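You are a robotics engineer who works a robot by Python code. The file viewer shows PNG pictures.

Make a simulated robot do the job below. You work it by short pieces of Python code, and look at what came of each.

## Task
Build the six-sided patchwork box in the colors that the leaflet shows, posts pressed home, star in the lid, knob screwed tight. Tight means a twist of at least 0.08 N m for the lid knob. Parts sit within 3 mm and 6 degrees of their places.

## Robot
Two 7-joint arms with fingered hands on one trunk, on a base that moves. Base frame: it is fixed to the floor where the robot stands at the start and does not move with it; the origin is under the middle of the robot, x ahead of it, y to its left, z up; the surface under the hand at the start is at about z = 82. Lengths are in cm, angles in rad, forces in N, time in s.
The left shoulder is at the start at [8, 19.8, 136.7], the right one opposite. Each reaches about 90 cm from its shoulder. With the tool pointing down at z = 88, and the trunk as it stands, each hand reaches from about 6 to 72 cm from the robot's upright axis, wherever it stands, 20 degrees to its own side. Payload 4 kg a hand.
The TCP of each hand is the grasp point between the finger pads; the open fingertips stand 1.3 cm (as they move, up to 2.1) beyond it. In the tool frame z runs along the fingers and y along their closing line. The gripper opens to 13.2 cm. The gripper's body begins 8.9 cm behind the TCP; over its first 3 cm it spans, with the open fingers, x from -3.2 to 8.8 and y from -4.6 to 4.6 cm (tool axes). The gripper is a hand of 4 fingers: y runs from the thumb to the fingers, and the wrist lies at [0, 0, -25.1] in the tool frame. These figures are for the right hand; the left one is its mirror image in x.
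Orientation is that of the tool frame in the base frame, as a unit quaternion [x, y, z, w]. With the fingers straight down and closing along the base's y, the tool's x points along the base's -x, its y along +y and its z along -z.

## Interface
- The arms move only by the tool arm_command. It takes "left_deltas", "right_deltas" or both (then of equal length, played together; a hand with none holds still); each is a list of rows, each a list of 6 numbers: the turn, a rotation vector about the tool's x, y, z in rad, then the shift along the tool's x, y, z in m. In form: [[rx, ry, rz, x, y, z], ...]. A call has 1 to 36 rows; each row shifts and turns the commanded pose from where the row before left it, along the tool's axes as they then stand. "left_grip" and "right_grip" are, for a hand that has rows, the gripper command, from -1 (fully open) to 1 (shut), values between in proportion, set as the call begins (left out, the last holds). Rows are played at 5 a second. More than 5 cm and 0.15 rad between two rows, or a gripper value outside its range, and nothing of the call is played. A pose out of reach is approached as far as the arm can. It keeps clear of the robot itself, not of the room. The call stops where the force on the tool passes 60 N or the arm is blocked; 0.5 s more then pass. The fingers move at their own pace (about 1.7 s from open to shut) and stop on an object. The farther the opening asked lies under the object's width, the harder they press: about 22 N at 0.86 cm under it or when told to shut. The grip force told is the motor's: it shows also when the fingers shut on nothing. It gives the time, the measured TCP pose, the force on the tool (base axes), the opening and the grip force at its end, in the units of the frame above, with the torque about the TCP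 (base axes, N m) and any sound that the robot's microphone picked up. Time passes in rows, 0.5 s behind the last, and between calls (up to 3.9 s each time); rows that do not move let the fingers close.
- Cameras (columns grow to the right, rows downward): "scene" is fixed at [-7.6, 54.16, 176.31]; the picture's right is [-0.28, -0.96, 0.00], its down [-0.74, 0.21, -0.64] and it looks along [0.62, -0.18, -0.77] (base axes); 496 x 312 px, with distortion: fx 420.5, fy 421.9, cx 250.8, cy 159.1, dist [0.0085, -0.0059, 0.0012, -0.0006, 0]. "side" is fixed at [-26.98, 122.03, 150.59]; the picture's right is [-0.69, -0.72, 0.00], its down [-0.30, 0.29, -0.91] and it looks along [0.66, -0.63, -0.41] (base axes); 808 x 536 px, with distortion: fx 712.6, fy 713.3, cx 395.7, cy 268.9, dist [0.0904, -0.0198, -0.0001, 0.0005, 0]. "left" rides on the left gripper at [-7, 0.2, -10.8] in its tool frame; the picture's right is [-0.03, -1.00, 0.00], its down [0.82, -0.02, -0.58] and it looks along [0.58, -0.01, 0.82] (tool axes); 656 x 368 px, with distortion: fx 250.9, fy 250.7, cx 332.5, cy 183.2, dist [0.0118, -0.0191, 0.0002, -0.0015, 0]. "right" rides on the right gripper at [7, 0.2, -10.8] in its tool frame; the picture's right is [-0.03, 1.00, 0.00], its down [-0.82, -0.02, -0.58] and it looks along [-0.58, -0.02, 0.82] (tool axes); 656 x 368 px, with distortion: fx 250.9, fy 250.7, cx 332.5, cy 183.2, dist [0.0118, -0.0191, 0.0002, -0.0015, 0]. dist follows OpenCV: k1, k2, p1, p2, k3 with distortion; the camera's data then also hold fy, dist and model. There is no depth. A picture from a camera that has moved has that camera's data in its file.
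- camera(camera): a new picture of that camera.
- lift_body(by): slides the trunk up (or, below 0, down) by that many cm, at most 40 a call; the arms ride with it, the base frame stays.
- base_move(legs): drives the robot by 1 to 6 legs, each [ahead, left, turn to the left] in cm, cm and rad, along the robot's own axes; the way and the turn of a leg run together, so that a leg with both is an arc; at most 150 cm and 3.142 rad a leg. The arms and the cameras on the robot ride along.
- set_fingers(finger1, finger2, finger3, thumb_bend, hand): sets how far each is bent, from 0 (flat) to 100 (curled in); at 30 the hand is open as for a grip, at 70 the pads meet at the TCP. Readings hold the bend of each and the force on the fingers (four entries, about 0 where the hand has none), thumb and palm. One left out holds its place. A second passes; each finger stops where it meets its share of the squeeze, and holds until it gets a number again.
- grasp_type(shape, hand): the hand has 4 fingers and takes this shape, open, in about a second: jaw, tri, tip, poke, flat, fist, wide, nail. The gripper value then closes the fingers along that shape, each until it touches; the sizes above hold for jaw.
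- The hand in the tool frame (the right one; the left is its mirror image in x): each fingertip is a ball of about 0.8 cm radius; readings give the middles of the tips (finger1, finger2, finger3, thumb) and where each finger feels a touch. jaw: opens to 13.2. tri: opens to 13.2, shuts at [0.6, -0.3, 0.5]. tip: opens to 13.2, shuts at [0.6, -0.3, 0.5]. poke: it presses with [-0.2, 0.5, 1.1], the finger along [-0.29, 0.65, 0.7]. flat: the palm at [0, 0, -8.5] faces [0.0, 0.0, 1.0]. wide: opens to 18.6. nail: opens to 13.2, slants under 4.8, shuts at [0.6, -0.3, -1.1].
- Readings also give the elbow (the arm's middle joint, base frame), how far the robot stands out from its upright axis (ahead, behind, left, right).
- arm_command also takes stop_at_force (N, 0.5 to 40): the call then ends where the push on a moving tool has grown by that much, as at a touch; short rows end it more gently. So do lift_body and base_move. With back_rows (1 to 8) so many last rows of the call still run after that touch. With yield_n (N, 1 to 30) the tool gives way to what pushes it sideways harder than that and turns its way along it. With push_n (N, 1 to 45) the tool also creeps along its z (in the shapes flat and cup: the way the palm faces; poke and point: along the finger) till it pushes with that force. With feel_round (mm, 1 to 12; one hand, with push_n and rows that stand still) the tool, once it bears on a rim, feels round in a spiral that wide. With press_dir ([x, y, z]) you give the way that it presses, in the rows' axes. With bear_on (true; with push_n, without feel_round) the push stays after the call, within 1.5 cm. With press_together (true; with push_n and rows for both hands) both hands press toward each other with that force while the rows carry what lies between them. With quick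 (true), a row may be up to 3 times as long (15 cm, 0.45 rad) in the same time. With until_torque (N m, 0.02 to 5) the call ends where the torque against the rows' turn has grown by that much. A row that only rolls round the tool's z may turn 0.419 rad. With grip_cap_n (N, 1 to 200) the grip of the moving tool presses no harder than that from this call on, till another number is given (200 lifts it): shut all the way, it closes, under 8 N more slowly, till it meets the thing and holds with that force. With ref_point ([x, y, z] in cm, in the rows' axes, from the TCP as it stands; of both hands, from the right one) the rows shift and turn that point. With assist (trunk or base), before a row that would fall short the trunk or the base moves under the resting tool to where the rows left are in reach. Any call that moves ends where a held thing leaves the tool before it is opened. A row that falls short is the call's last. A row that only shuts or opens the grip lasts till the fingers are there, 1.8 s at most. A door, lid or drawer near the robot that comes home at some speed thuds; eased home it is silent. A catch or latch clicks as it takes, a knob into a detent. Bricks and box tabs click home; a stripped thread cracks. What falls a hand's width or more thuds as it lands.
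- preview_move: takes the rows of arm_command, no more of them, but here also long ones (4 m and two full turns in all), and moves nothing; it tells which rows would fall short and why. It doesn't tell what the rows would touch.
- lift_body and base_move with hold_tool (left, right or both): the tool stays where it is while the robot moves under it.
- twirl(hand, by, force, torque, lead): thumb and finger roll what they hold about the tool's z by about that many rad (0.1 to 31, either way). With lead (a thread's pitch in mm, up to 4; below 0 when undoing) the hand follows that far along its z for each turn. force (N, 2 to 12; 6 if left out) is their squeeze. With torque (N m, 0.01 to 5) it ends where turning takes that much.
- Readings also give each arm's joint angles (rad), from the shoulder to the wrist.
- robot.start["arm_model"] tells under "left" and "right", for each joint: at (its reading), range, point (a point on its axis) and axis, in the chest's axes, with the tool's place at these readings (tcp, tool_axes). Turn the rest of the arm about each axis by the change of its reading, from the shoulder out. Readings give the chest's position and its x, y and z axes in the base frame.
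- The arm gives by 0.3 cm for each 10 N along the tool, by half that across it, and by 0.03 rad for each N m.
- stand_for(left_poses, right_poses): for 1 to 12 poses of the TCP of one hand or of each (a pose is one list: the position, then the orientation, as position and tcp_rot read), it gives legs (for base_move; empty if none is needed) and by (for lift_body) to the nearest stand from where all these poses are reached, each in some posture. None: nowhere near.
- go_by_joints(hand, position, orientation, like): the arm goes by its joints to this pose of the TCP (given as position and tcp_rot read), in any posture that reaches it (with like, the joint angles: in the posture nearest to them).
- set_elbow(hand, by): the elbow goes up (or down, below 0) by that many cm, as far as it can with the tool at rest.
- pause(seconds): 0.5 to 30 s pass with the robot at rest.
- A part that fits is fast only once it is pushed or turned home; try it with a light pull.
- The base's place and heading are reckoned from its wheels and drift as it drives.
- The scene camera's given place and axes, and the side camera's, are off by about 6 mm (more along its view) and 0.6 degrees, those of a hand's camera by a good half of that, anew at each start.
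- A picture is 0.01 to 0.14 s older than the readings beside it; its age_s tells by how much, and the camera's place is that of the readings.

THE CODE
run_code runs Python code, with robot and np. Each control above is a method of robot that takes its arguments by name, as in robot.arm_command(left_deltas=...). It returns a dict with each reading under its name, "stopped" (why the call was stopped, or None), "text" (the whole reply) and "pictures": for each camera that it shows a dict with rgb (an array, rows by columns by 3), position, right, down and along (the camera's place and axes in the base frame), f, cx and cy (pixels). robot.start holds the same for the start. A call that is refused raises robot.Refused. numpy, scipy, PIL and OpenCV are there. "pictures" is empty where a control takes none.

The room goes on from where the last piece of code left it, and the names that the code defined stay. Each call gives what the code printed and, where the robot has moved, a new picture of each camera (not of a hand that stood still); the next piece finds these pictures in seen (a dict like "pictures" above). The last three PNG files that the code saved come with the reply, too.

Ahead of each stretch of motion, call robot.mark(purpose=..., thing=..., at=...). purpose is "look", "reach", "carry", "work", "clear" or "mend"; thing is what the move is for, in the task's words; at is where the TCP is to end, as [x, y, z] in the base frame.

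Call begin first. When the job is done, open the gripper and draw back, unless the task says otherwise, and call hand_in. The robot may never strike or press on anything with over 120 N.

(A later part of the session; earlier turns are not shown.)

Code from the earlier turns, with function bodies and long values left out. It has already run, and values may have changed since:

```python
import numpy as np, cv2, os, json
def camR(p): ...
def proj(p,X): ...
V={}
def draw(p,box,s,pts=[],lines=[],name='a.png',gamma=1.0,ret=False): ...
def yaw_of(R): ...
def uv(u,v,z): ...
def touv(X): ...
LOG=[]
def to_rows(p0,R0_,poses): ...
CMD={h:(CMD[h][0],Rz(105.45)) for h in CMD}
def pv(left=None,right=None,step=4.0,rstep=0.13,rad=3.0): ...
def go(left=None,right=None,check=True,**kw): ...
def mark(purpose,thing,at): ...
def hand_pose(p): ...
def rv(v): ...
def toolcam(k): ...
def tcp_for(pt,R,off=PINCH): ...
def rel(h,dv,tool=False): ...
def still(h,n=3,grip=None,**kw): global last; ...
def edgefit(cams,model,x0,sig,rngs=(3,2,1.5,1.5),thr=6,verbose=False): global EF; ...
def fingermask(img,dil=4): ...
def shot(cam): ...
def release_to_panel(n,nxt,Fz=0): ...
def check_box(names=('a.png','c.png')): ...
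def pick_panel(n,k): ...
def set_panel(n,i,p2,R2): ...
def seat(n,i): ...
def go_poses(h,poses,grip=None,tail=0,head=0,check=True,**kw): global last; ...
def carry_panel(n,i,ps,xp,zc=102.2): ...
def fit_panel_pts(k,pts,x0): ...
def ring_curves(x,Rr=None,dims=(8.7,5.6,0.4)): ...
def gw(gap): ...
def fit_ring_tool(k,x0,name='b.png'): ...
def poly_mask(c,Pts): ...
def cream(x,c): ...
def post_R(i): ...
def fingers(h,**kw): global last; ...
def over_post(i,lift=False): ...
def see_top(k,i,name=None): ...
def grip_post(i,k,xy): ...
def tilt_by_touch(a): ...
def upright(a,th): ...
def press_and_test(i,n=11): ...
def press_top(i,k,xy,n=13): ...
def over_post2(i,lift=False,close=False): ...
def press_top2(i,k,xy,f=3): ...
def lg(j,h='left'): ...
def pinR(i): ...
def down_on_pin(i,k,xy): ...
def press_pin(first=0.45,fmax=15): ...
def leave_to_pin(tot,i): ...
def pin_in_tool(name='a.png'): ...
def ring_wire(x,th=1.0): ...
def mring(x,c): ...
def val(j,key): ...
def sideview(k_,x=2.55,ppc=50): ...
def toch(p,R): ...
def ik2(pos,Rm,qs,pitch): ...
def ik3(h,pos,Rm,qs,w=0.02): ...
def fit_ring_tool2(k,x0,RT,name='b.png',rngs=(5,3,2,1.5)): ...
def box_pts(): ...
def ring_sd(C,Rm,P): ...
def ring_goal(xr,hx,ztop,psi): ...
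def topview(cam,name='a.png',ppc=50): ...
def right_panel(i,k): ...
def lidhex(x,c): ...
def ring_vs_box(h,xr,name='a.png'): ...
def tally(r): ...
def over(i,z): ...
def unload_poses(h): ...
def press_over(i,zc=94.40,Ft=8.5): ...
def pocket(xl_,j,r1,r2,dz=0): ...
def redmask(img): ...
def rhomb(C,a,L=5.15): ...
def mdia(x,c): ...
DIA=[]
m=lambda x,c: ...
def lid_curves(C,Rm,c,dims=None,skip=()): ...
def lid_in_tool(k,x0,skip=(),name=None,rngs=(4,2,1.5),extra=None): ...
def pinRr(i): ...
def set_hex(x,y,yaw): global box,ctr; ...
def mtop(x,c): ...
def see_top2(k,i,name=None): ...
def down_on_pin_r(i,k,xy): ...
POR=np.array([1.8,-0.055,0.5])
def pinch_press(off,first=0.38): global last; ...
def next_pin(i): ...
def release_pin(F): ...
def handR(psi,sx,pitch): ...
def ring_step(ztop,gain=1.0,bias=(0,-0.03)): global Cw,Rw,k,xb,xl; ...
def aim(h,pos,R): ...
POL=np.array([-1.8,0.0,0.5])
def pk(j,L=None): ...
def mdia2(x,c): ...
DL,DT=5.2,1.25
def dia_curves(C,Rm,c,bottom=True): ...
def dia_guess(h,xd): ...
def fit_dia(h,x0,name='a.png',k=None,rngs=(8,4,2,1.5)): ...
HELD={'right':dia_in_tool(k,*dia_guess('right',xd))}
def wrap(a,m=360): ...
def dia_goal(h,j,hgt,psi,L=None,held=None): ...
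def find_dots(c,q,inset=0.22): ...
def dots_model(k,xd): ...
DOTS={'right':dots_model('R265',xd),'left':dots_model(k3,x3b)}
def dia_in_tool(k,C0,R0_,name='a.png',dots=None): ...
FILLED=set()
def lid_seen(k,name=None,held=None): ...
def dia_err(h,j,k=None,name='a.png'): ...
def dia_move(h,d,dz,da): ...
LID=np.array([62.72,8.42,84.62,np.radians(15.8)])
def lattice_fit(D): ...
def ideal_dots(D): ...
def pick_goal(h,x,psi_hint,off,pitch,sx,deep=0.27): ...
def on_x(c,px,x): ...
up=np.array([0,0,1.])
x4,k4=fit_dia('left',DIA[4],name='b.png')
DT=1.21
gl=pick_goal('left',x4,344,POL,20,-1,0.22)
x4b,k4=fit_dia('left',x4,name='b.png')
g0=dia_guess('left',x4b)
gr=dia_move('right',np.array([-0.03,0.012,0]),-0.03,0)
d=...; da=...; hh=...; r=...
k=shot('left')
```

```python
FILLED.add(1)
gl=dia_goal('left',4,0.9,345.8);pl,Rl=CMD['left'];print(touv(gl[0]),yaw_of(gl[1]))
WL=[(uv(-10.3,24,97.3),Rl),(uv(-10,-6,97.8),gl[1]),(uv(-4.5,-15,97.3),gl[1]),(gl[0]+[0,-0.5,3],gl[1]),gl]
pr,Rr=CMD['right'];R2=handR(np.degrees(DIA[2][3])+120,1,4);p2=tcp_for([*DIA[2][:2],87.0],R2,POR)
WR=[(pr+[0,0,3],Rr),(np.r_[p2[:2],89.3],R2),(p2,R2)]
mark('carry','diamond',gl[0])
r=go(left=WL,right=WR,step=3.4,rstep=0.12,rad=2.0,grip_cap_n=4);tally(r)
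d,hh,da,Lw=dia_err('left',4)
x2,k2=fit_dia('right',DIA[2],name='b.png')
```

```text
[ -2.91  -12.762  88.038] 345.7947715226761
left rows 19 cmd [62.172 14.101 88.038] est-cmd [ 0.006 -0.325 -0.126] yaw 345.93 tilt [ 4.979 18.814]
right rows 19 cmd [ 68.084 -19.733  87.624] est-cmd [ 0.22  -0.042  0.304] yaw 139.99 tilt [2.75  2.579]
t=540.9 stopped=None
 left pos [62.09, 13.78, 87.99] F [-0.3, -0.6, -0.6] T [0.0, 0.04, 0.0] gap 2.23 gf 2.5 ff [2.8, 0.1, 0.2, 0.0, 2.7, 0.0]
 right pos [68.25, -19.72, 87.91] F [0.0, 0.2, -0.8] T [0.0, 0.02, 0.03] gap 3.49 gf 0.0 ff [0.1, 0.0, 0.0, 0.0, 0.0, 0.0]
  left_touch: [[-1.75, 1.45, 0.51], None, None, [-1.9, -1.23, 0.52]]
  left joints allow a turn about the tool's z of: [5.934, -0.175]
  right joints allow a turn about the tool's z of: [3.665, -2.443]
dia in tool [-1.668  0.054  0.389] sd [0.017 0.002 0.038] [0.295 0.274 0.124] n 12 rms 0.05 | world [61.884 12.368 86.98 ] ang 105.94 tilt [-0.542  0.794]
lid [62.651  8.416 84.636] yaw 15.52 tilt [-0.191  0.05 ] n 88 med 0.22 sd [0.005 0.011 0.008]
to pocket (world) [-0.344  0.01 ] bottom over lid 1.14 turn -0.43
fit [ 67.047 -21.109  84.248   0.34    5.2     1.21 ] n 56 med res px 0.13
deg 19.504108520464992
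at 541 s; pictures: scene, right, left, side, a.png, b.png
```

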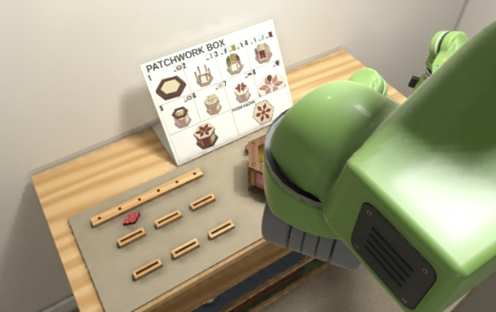

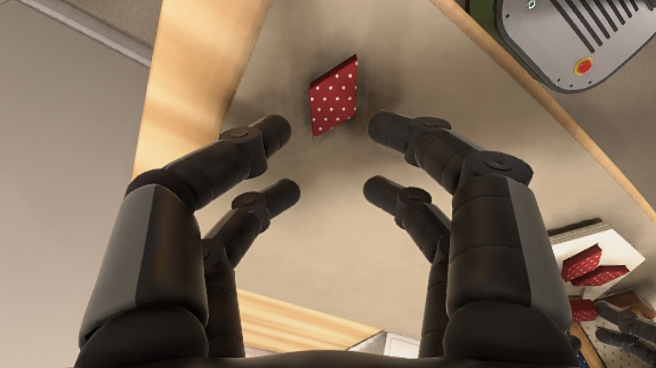

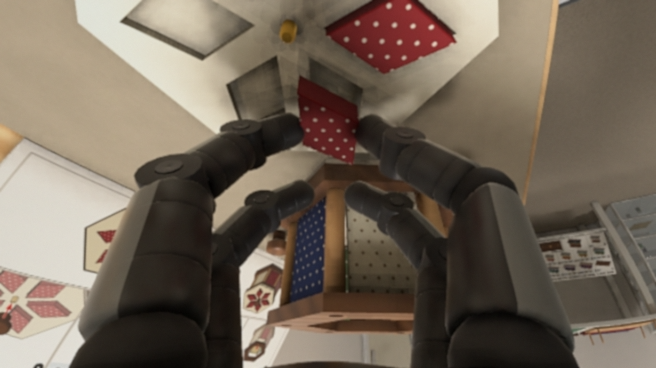

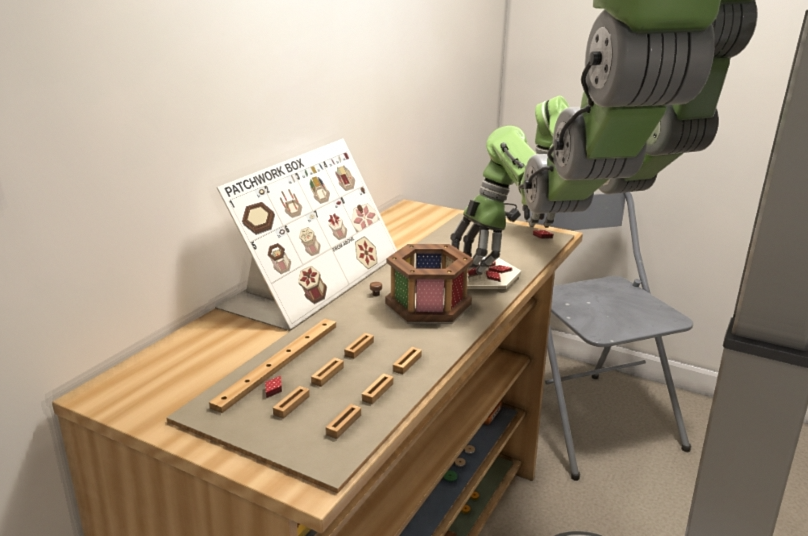

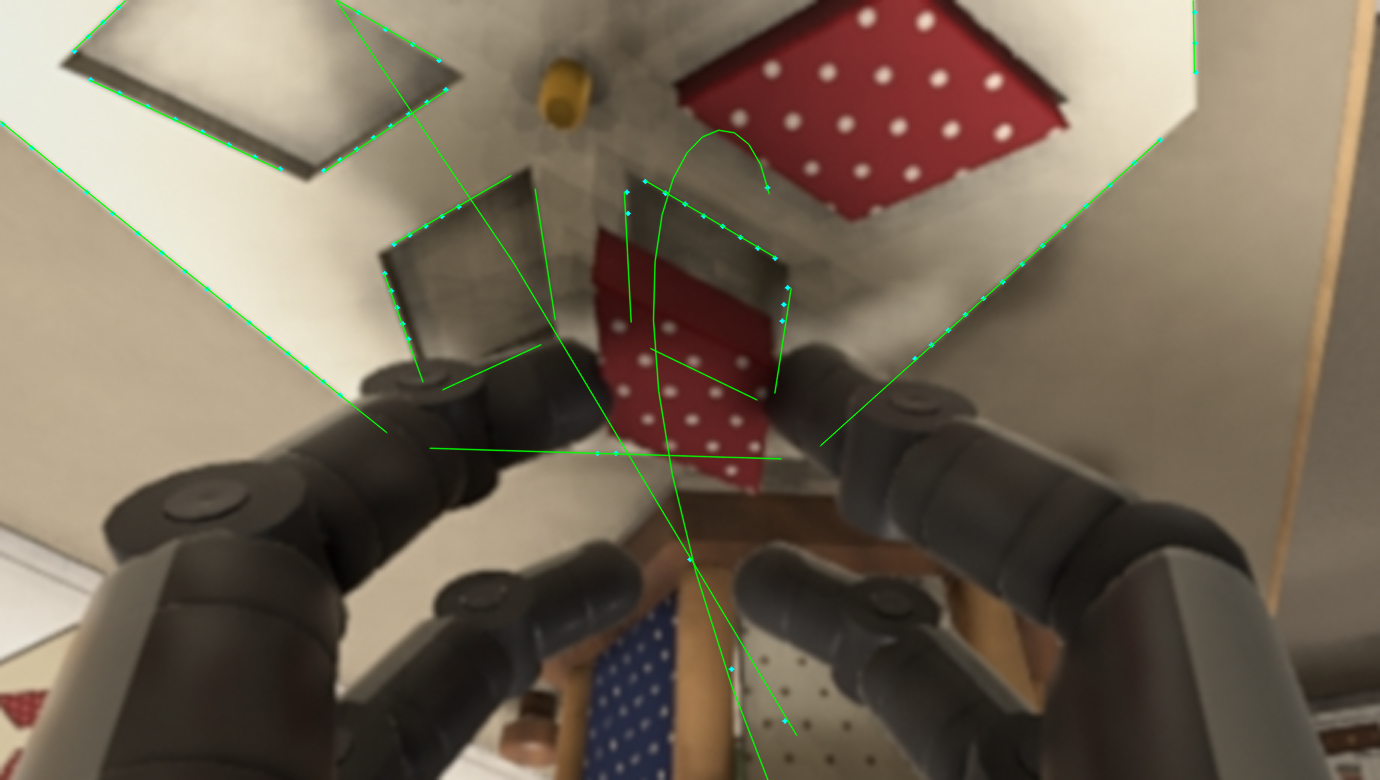

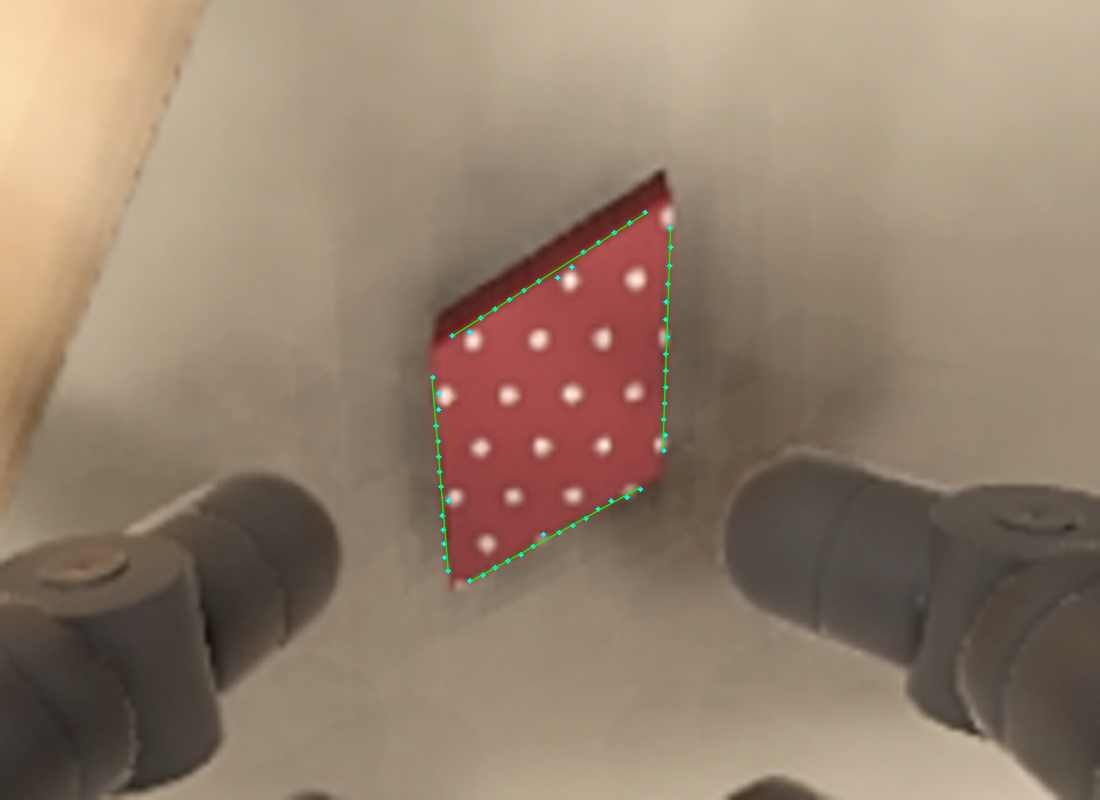

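```python
def lid_seen(k,name=None,held=None,L0=None):
    L0=LID if L0 is None else L0
    h=V[k]['cam'];tp,tR=hand_pose(V[k]);c=toolcam(k)
    mk=fingermask(c['rgb'])|cv2.dilate(redmask(c['rgb']).astype(np.uint8),np.ones((7,7),np.uint8))
    R0_=tR.T@rv([0,0,L0[3]]);C0=tR.T@(L0[:3]-tp)
    if held is not None:
        q0=rhomb([0,0,0],0,DL);pts=proj(c,held[0]+np.vstack([q0,q0-[0,0,DT]])@held[1].T)
        m2=np.zeros_like(mk);cv2.fillConvexPoly(m2,cv2.convexHull(np.round(pts).astype(np.int32)),1);mk=mk|cv2.dilate(m2,np.ones((7,7),np.uint8))
    c['mask']=mk
    def inview(L):
        q=(L-np.array(c['position']))@camR(c).T;return (q[:,2]>1)&(np.hypot(q[:,0],q[:,1])<1.55*q[:,2])
    keep=[inview(L) for L,_ in lid_curves(C0,R0_,c,skip=tuple(FILLED))]
    m=lambda x,c:[(L[kp],pol) for (L,pol),kp in zip(lid_curves(x[:3],rv(x[3:6])@R0_,c,skip=tuple(FILLED)),keep) if kp.sum()>2]
    x=edgefit([c],m,np.r_[C0,0,0,0],[.3,.3,.2,.008,.008,.03],rngs=(5,3,2,1.5),thr=4)
    C,Rm=x[:3],rv(x[3:6])@R0_;W=tR@Rm;Cw=tp+tR@C
    print('lid',Cw,'yaw %.2f'%np.degrees(np.arctan2(W[1,0],W[0,0])),'tilt',np.degrees(W[:2,2]),'n',EF['n'],'med %.2f'%EF['med'],'sd',EF['sd'][:3])
    if name:draw(c,(100,0,560,260),3,EF['pts'][0],[proj(c,L[0]) for L in m(x,c)],name=name)
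    return C,Rm,np.r_[Cw,np.arctan2(W[1,0],W[0,0])]
kL=[kk for kk in V if V[kk]['cam']=='left' and kk!='Lx'][-1]
d,hh,da,Lw=dia_err('left',4,kL,name=None)
gl=dia_move('left',d*0.85,-(hh-0.15),da)
gr=pick_goal('right',x2,139,POR,4,1,0.17)
mark('carry','diamond',gl[0])
r=go(left=[(gl[0]+[0,0,0.5],gl[1]),gl],right=[(gr[0]+[0,0,1.5],gr[1]),gr],step=1.0,rad=0.4,grip_cap_n=4);tally(r)
d,hh,da,Lw=dia_err('left',4)
x2b,k2=fit_dia('right',x2,name='b.png');print(dia_guess('right',x2b)[0])
```

```text
dia in tool [-1.667  0.054  0.391] sd [0.017 0.002 0.039] [0.295 0.275 0.122] n 12 rms 0.05 | world [61.885 12.37  86.978] ang 105.95 tilt [-0.536  0.78 ]
lid [62.651  8.411 84.643] yaw 15.56 tilt [-0.152  0.108] n 83 med 0.19 sd [0.006 0.013 0.011]
to pocket (world) [-0.346  0.003] bottom over lid 1.13 turn -0.39
left rows 5 cmd [61.887 14.102 87.053] est-cmd [-0.063 -0.277  0.009] yaw 345.43 tilt [ 5.006 18.862]
right rows 5 cmd [ 67.928 -19.693  84.399] est-cmd [0.235 0.026 0.335] yaw 139.51 tilt [2.653 3.155]
t=543.1 stopped=None
 left pos [61.78, 13.81, 87.04] F [0.0, -0.7, 0.4] T [0.0, -0.01, -0.02] gap 2.22 gf 2.9 ff [2.7, 0.1, 0.0, 0.0, 2.8, 0.1]
 right pos [68.06, -19.69, 84.73] F [0.2, 0.5, -0.7] T [0.02, 0.01, -0.01] gap 3.49 gf 0.0 ff [0.1, 0.0, 0.0, 0.1, 0.0, 0.1]
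  left_touch: [[-1.78, 1.37, 0.48], None, None, [-1.95, -1.25, 0.46]]
  left joints allow a turn about the tool's z of: [5.934, -0.175]
  right joints allow a turn about the tool's z of: [3.491, -2.618]
dia in tool [-1.672  0.061  0.392] sd [0.015 0.002 0.034] [0.331 0.292 0.132] n 12 rms 0.05 | world [61.523 12.417 86.124] ang 105.68 tilt [0.131 0.71 ]
lid [62.659  8.423 84.735] yaw 15.58 tilt [-0.166  0.065] n 79 med 0.15 sd [0.006 0.012 0.008]
to pocket (world) [ 0.039 -0.036] bottom over lid 0.19 turn -0.10
fit [ 67.099 -21.049  84.195   0.342   5.2     1.27 ] n 69 med res px 0.19
deg 19.568425302270047
[ 1.777 -0.088  0.412]
at 543 s; pictures: scene, right, left, side, a.png, b.png
```

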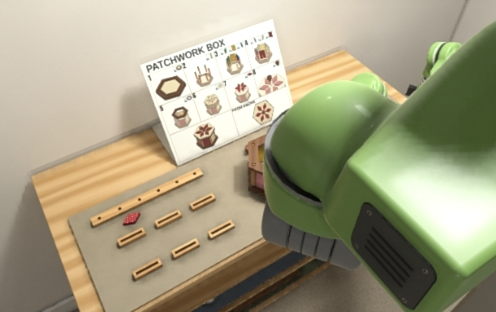

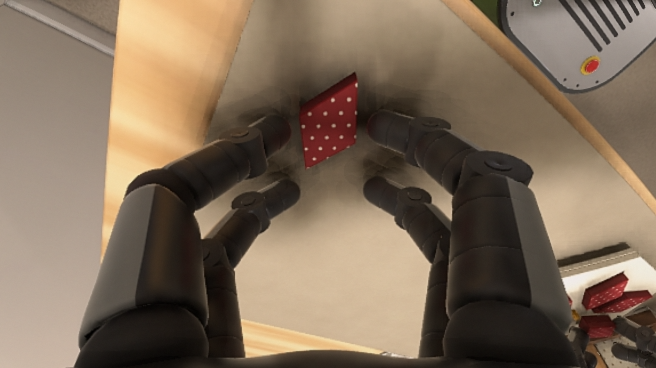

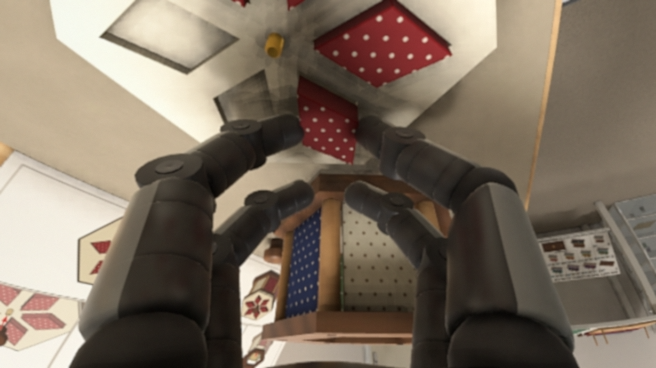

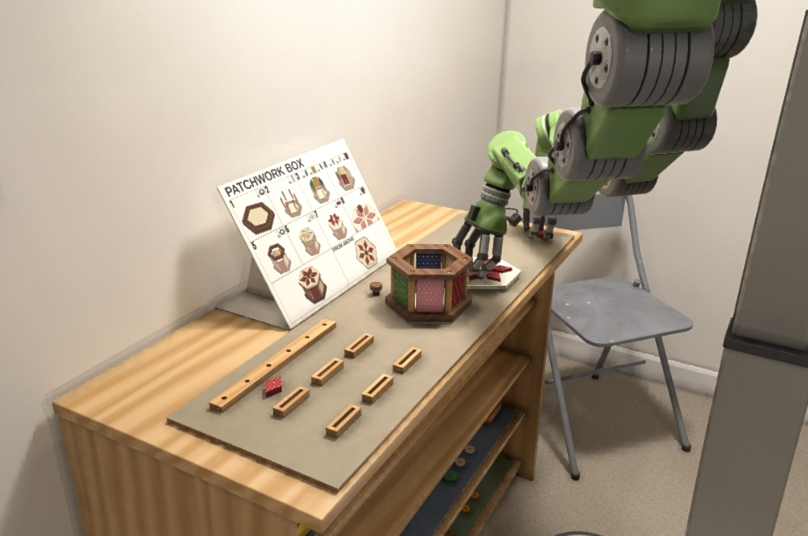

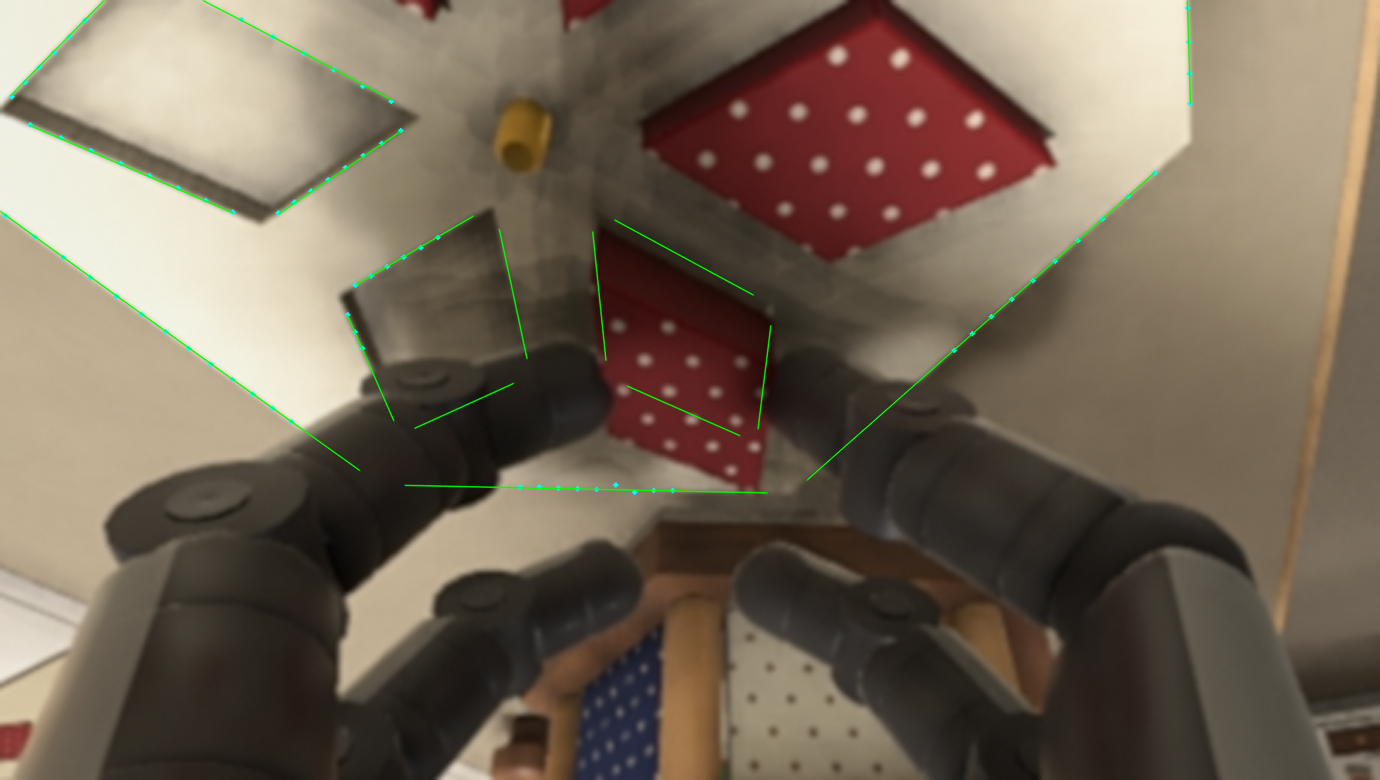

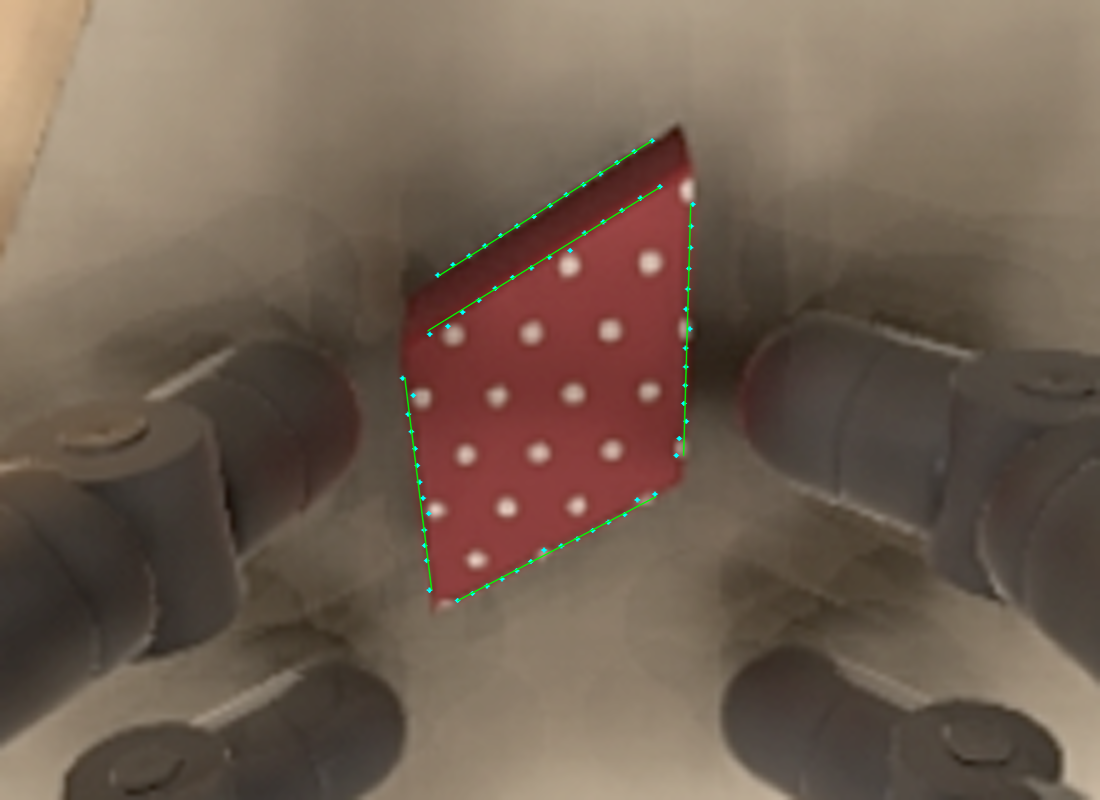

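```python
gl=dia_move('left',np.array([0.012,-0.01,0]),-(hh+0.06),0)
r=go(left=[gl],right=[rel('right',[0,0,-0.1])],rgrip=gw(1.6),n=2,tail=2,grip_cap_n=4);tally(r)
d,hh,da,Lw=dia_err('left',4,name=None)
DOTS['right']=ideal_dots(dots_model(k2,x2b))
k=shot('right');g0=dia_guess('right',x2b);HELD['right']=dia_in_tool(k,g0[0]*[1,0,1]+[0,-0.01,-0.1],g0[1],name='b.png');print(r['right_fingertips'])
```

```text
left rows 2 cmd [61.899 14.092 86.806] est-cmd [ 0.002 -0.228 -0.123] yaw 345.44 tilt [ 4.998 18.773]
right rows 2 cmd [ 67.928 -19.693  84.299] est-cmd [ 0.319 -0.004  0.363] yaw 139.43 tilt [2.609 3.229]
t=544.3 stopped=None
 left pos [61.83, 13.89, 86.62] F [-0.4, 0.8, 0.2] T [-0.04, 0.03, 0.0] gap 2.22 gf 3.2 ff [2.8, 0.0, 0.0, 0.0, 2.7, 0.1]
 right pos [68.16, -19.6, 84.64] F [0.5, -0.1, -0.3] T [0.0, -0.01, 0.04] gap 2.03 gf 4.5 ff [4.1, 0.0, 0.1, 0.0, 4.2, 0.0]
  left_mean force: [-0.03, -0.04, 0.16]
  left_touch: [[-1.81, 1.44, 0.49], None, None, [-1.86, -1.21, 0.44]]
  right_mean force: [0.02, 0.04, 0.23]
  right_touch: [[1.79, 1.28, 0.51], None, None, [1.81, -1.24, 0.43]]
  left joints allow a turn about the tool's z of: [5.934, -0.175]
  right joints allow a turn about the tool's z of: [3.491, -2.618]
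dia in tool [-1.672  0.061  0.391] sd [0.015 0.002 0.033] [0.327 0.288 0.13 ] n 12 rms 0.05 | world [61.601 12.454 85.748] ang 105.68 tilt [0.142 0.859]
lid [62.706  8.45  84.569] yaw 15.63 tilt [-0.126  0.108] n 72 med 0.15 sd [0.006 0.012 0.008]
to pocket (world) [ 0.006 -0.044] bottom over lid -0.02 turn -0.05
dia in tool [ 1.773 -0.063  0.292] sd [0.014 0.002 0.032] [0.468 0.404 0.103] n 12 rms 0.04 | world [ 67.158 -21.064  84.242] ang 19.48 tilt [ 0.661 -0.242]
[[1.8, 1.91, 0.46], [-1.76, 1.17, 0.27], [-1.81, -1.31, 0.32], [1.8, -1.92, 0.53]]
at 544 s; pictures: scene, right, side, b.png
```

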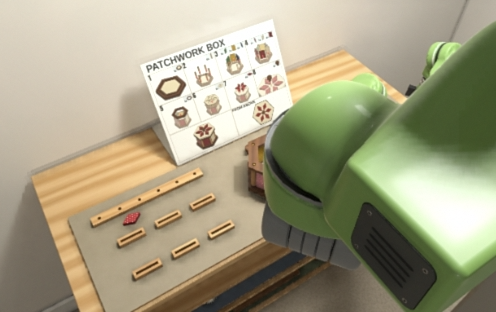

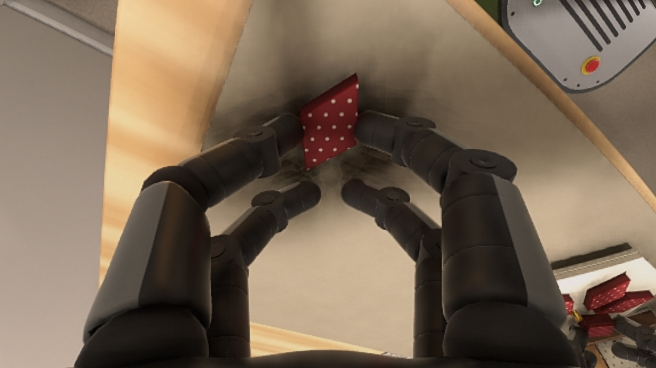

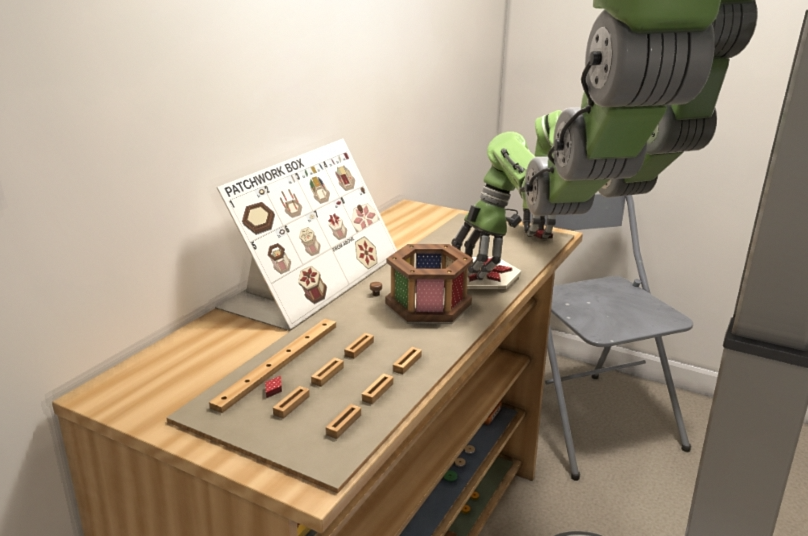

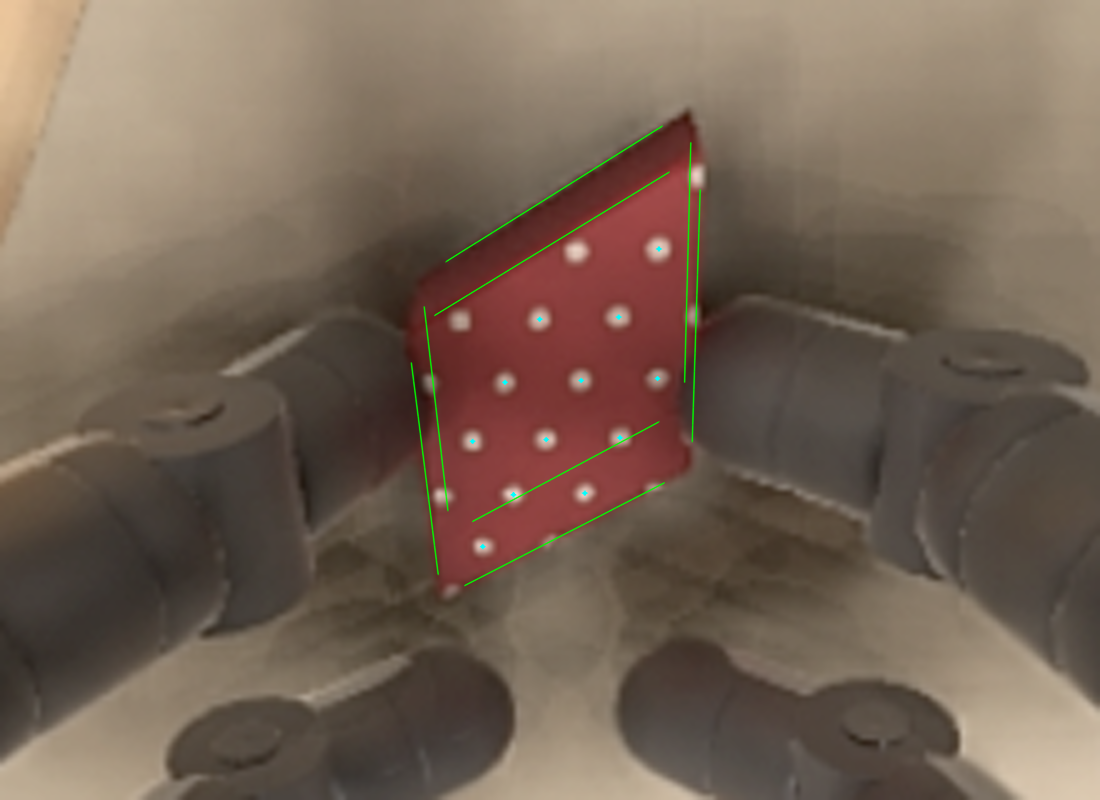

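```python
mark('clear','diamond',CMD['left'][0])
r=still('left',2,grip=gw(3.2),grip_cap_n=4);tally(r);lg(len(LOG)-1);print(r['left_fingertips'])
Hs=HELD['left'];HELD['left']=(Hs[0]+CMD['left'][1].T@[0,0,-0.58],Hs[1])
d,hh,da,Lw=dia_err('left',4)
```

```text
294 time_s: 545.8 | position: [61.83, 13.9, 86.63] | contact_force: [-0.1, 0.1, -0.1] | mean force: [-0.27, 0.0, 0.01] | torque: [-0.01, 0.04, -0.03] | bend: [60.0, 61.0, 60.0, 61.0] | finger forces: [0.0, 0.0, 0.0, 0.0, 0.0, 0.1]
[[-1.87, 2.37, 0.56], [1.79, 2.28, 0.48], [1.78, -2.4, 0.5], [-1.86, -2.36, 0.62]]
dia in tool [-1.793  0.071  0.954] sd [0.017 0.002 0.04 ] [0.367 0.309 0.144] n 12 rms 0.06 | world [61.627 12.535 85.183] ang 105.19 tilt [0.138 0.631]
lid [62.711  8.452 84.568] yaw 15.60 tilt [-0.097  0.168] n 67 med 0.16 sd [0.006 0.012 0.008]
to pocket (world) [-0.012 -0.13 ] bottom over lid -0.58 turn 0.41
at 546 s; pictures: scene, left, side, a.png
```

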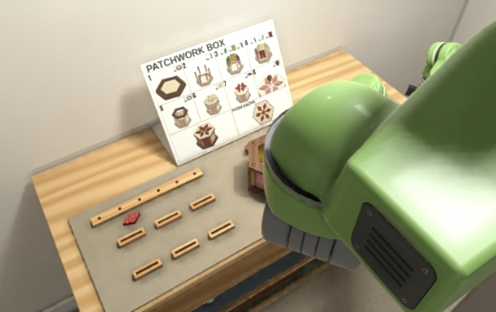

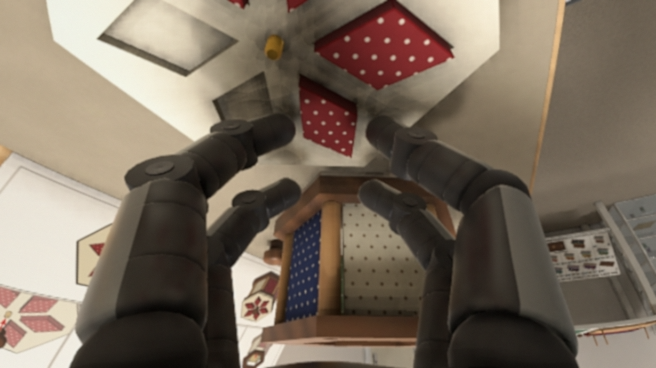

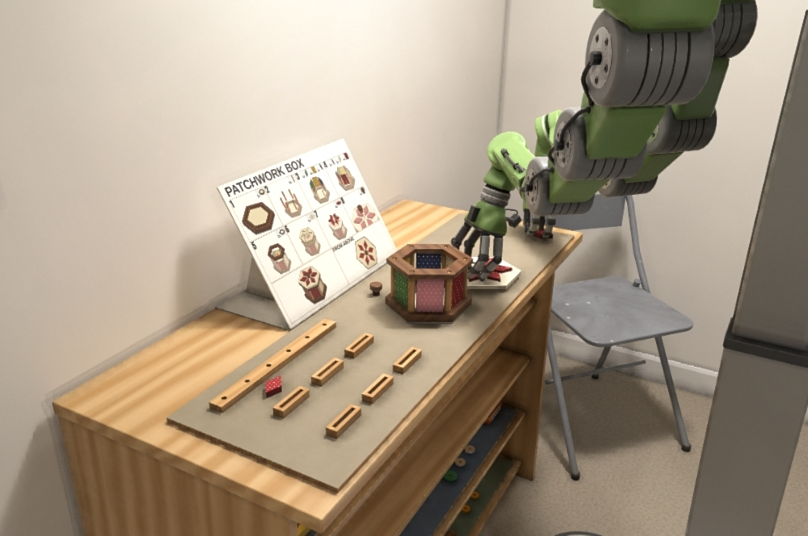

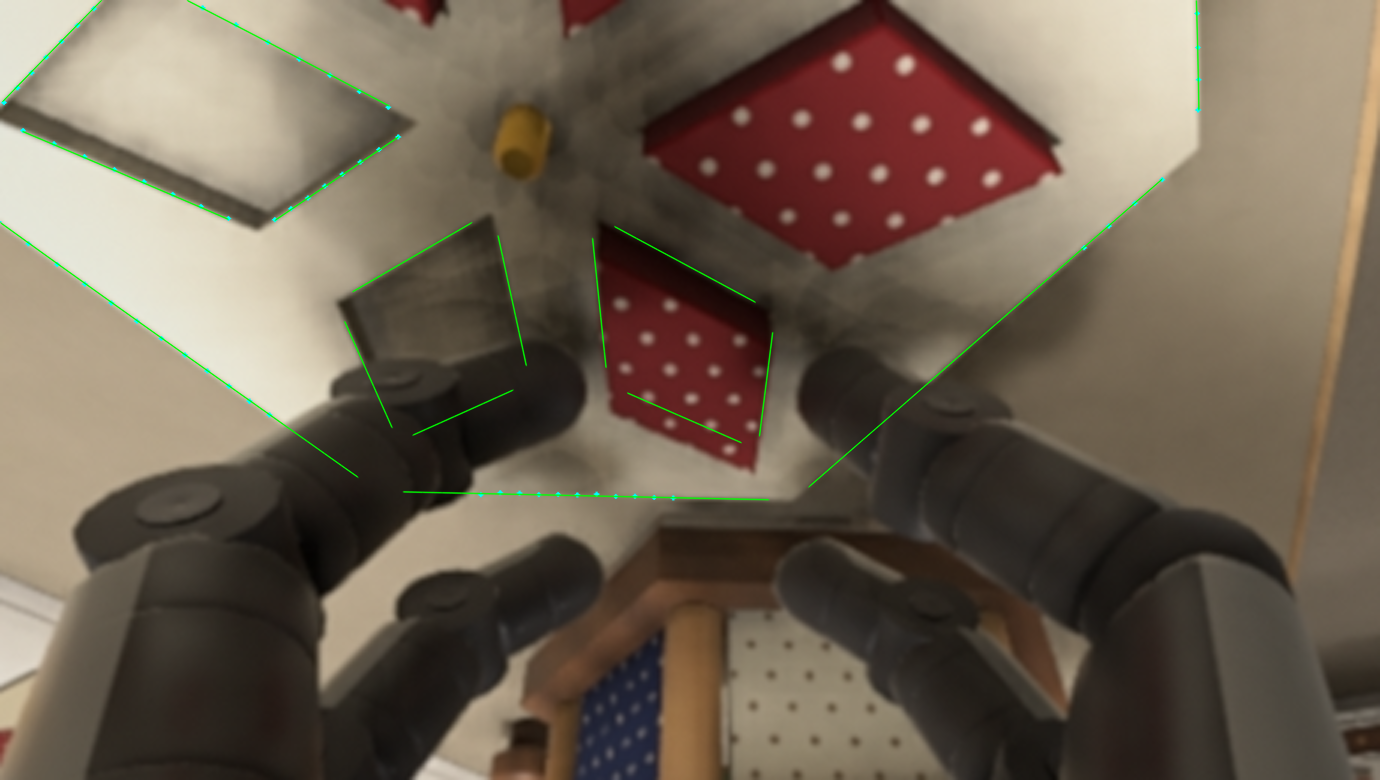

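```python
FILLED.add(4)
pl,Rl=CMD['left']
for pt in(19,17):
  for dpsi,dxy in[(0,(0,0)),(1.5,(0.2,0.3)),(3,(0.2,0.3)),(6,(0.2,0.3))]:
    Rj=handR(345.8+dpsi,-1,pt);pj5=tcp_for(pk(5)[0]+[*dxy,0.9],Rj,POL)
    R5=handR(416.7+dpsi,-1,pt);p5=tcp_for([*DIA[5][:2],83.9],R5,POL);mid=handR(365,-1,pt)
    t=robot.preview_move(left_deltas=to_rows(pl,Rl,[(pl+[0,-1,11],Rl),(uv(0,20,98),mid),(p5+8*up,R5),(p5,R5),(p5+10*up,R5),(uv(-10,10,98),mid),(uv(-10,-8,98),Rj),(pj5+11*up,Rj),(pj5+3*up,Rj),(pj5,Rj)]))['text']
    print(pt,dpsi,t.split('\n')[0])
```

```text
19 0 every row is in reach
19 1.5 left hand would fall short: row 10 (row 10: joint 7 at its end (1 is at the shoulder); short by 0.8 cm and 0.0 rad; another posture of the arm reaches the last pose; with assist the robot looks for a place from which the rows are in reach)
19 3 left hand would fall short: row 10 (row 10: joint 7 at its end (1 is at the shoulder); short by 1.1 cm and 0.0 rad; another posture of the arm reaches the last pose; with assist the robot looks for a place from which the rows are in reach)
19 6 left hand would fall short: row 10 (row 10: joint 7 at its end (1 is at the shoulder); short by 2.1 cm and 0.0 rad; the last pose is in reach with the trunk moved by -5.0 cm; with assist the robot looks for a place from which the rows are in reach)
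17 0 every row is in reach
17 1.5 every row is in reach
17 3 left hand would fall short: row 10 (row 10: joint 7 at its end (1 is at the shoulder); short by 0.6 cm and 0.0 rad; another posture of the arm reaches the last pose; with assist the robot looks for a place from which the rows are in reach)
17 6 left hand would fall short: row 10 (row 10: joint 7 at its end (1 is at the shoulder); short by 1.8 cm and 0.0 rad; another posture of the arm reaches the last pose; with assist the robot looks for a place from which the rows are in reach)
at 546 s; pictures: scene, side
```

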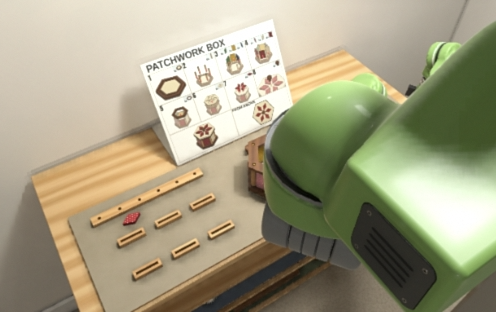

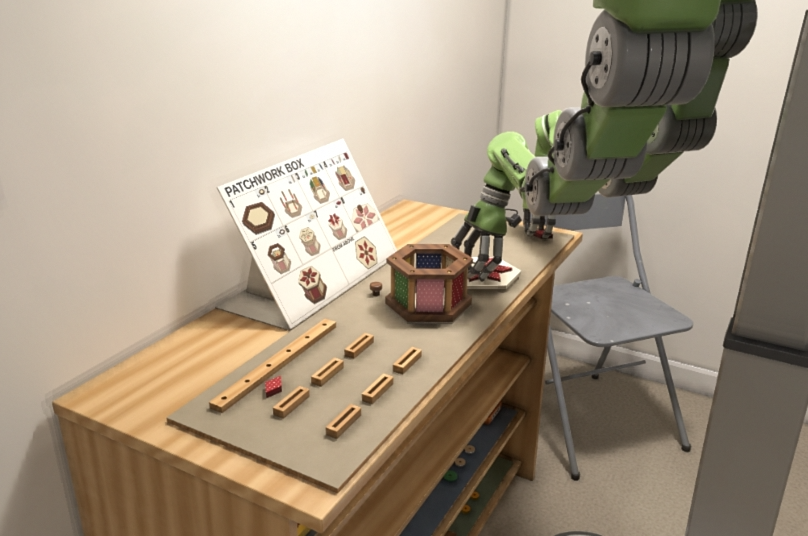

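```python
pt=21
R5=handR(416.7,-1,pt);p5=tcp_for([*DIA[5][:2],83.95],R5,POL)
for dpsi in(0,3):
    Rj=handR(285.8+dpsi,-1,pt);pj0=tcp_for(pk(0)[0]+[0.3,-0.3,0.7],Rj,POL);mid=handR(365,-1,pt)
    t=robot.preview_move(left_deltas=to_rows(pl,Rl,[(pl+[0,-1,11],Rl),(uv(0,20,98),mid),(p5+8*up,R5),(p5-0.3*up,R5),(p5+10*up,R5),(uv(-10,10,98),handR(340,-1,pt)),(uv(-10,-8,98),handR(300,-1,pt)),(pj0+11*up,Rj),(pj0+3*up,Rj),(pj0,Rj)]))['text']
    print(t.split('\n')[0])
gr=dia_goal('right',5,0.8,165.8);pr,Rr=CMD['right'];print(touv(gr[0]),yaw_of(gr[1]))
WL=[(pl+[0,-1.5,11.3],Rl),(uv(-1,5,98.3),handR(355,-1,20)),(uv(5,30,97),handR(400,-1,21)),(p5+[0,0,6.5],R5),(p5+[0,0,3],R5)]
WR=[(pr+[0,0,4],Rr),(np.r_[gr[0][:2]+[0,-3],89.3],gr[1]),(gr[0]+[0,0,1.5],gr[1]),gr]
print(pv(left=WL,right=WR,step=3.8,rstep=0.13,rad=2.0))
```

```text
every row is in reach
every row is in reach
[  0.145 -14.689  86.671] 165.2035054104127
(20, 'every row is in reach\nleft fingertips at the last pose, as now bent (base frame): [[60.1, 68.7, 86.4], [57.2, 70.5, 87.8], [54.7, 66.5, 87.8], [57.5, 64.6, 86.4]]\nright fingertips at the last pose, as now bent (base frame): [[63.2, 11.9, 86.1], [65.0, 15.1, 86.7], [67.1, 14.6, 86.7], [66.9, 11.0, 86.2]]')
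at 546 s; pictures: scene, side
```

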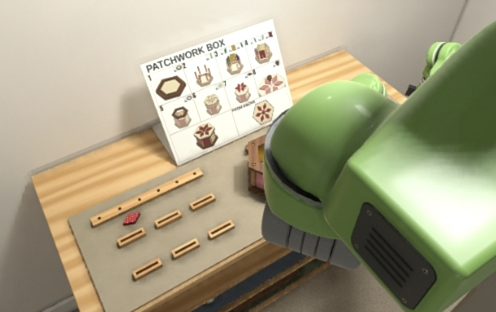

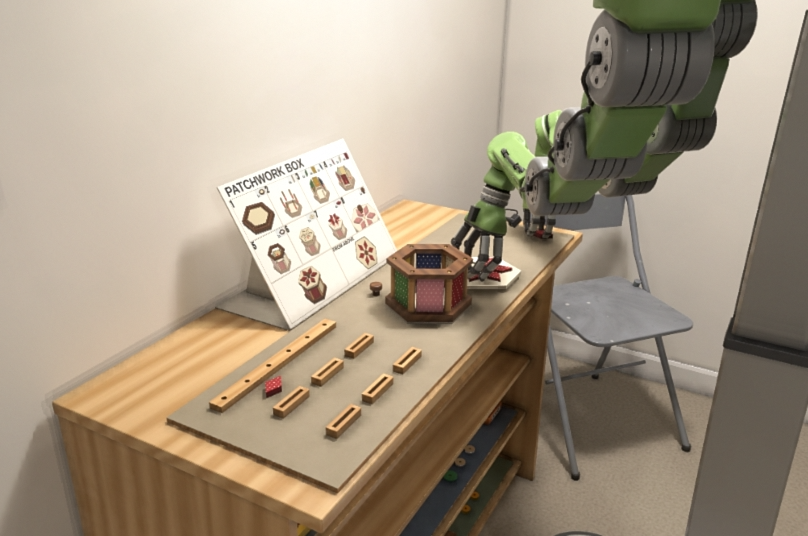

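```python
mark('carry','diamond',gr[0])
r=go(left=WL,right=WR,step=3.8,rstep=0.13,rad=2.0,grip_cap_n=4,check=False);tally(r)
d,hh,da,Lw=dia_err('right',5)
x5,k5=fit_dia('left',DIA[5],name='b.png');print(touv(x5[:3]))
```

```text
left rows 20 cmd [57.796 67.803 88.062] est-cmd [-0.277 -0.272 -0.392] yaw 56.97 tilt [-17.04   10.648]
right rows 20 cmd [65.632 13.067 86.671] est-cmd [-0.117 -0.019  0.178] yaw 165.74 tilt [0.773 3.886]
t=551.1 stopped=None
 left pos [57.5, 67.53, 87.69] F [0.1, -0.2, -0.1] T [-0.02, 0.0, 0.04] gap 3.11 gf 0.0 ff [0.0, 0.0, 0.0, 0.0, 0.1, 0.0]
 right pos [65.49, 13.11, 86.84] F [0.9, -0.3, -0.2] T [0.01, 0.03, 0.0] gap 1.89 gf 3.7 ff [4.3, 0.0, 0.0, 0.1, 4.2, 0.0]
  right_touch: [[1.79, 1.41, 0.59], None, None, [1.75, -1.2, 0.49]]
  left joints allow a turn about the tool's z of: [6.109, -0.175]
  right joints allow a turn about the tool's z of: [3.316, -2.793]
dia in tool [1.774 0.018 0.308] sd [0.014 0.002 0.032] [0.501 0.43  0.126] n 11 rms 0.05 | world [65.066 11.359 86.419] ang 45.79 tilt [-0.085  0.923]
lid [62.681  8.416 84.633] yaw 15.61 tilt [0.037 0.198] n 91 med 0.09 sd [0.007 0.008 0.009]
to pocket (world) [0.476 0.003] bottom over lid 0.59 turn -0.18
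fit [59.093 66.905 84.23   2.031  5.2    1.192] n 70 med res px 0.11
deg 116.3672484264245
[ 8.325 38.924 84.23 ]
at 551 s; pictures: scene, right, left, side, a.png, b.png
```

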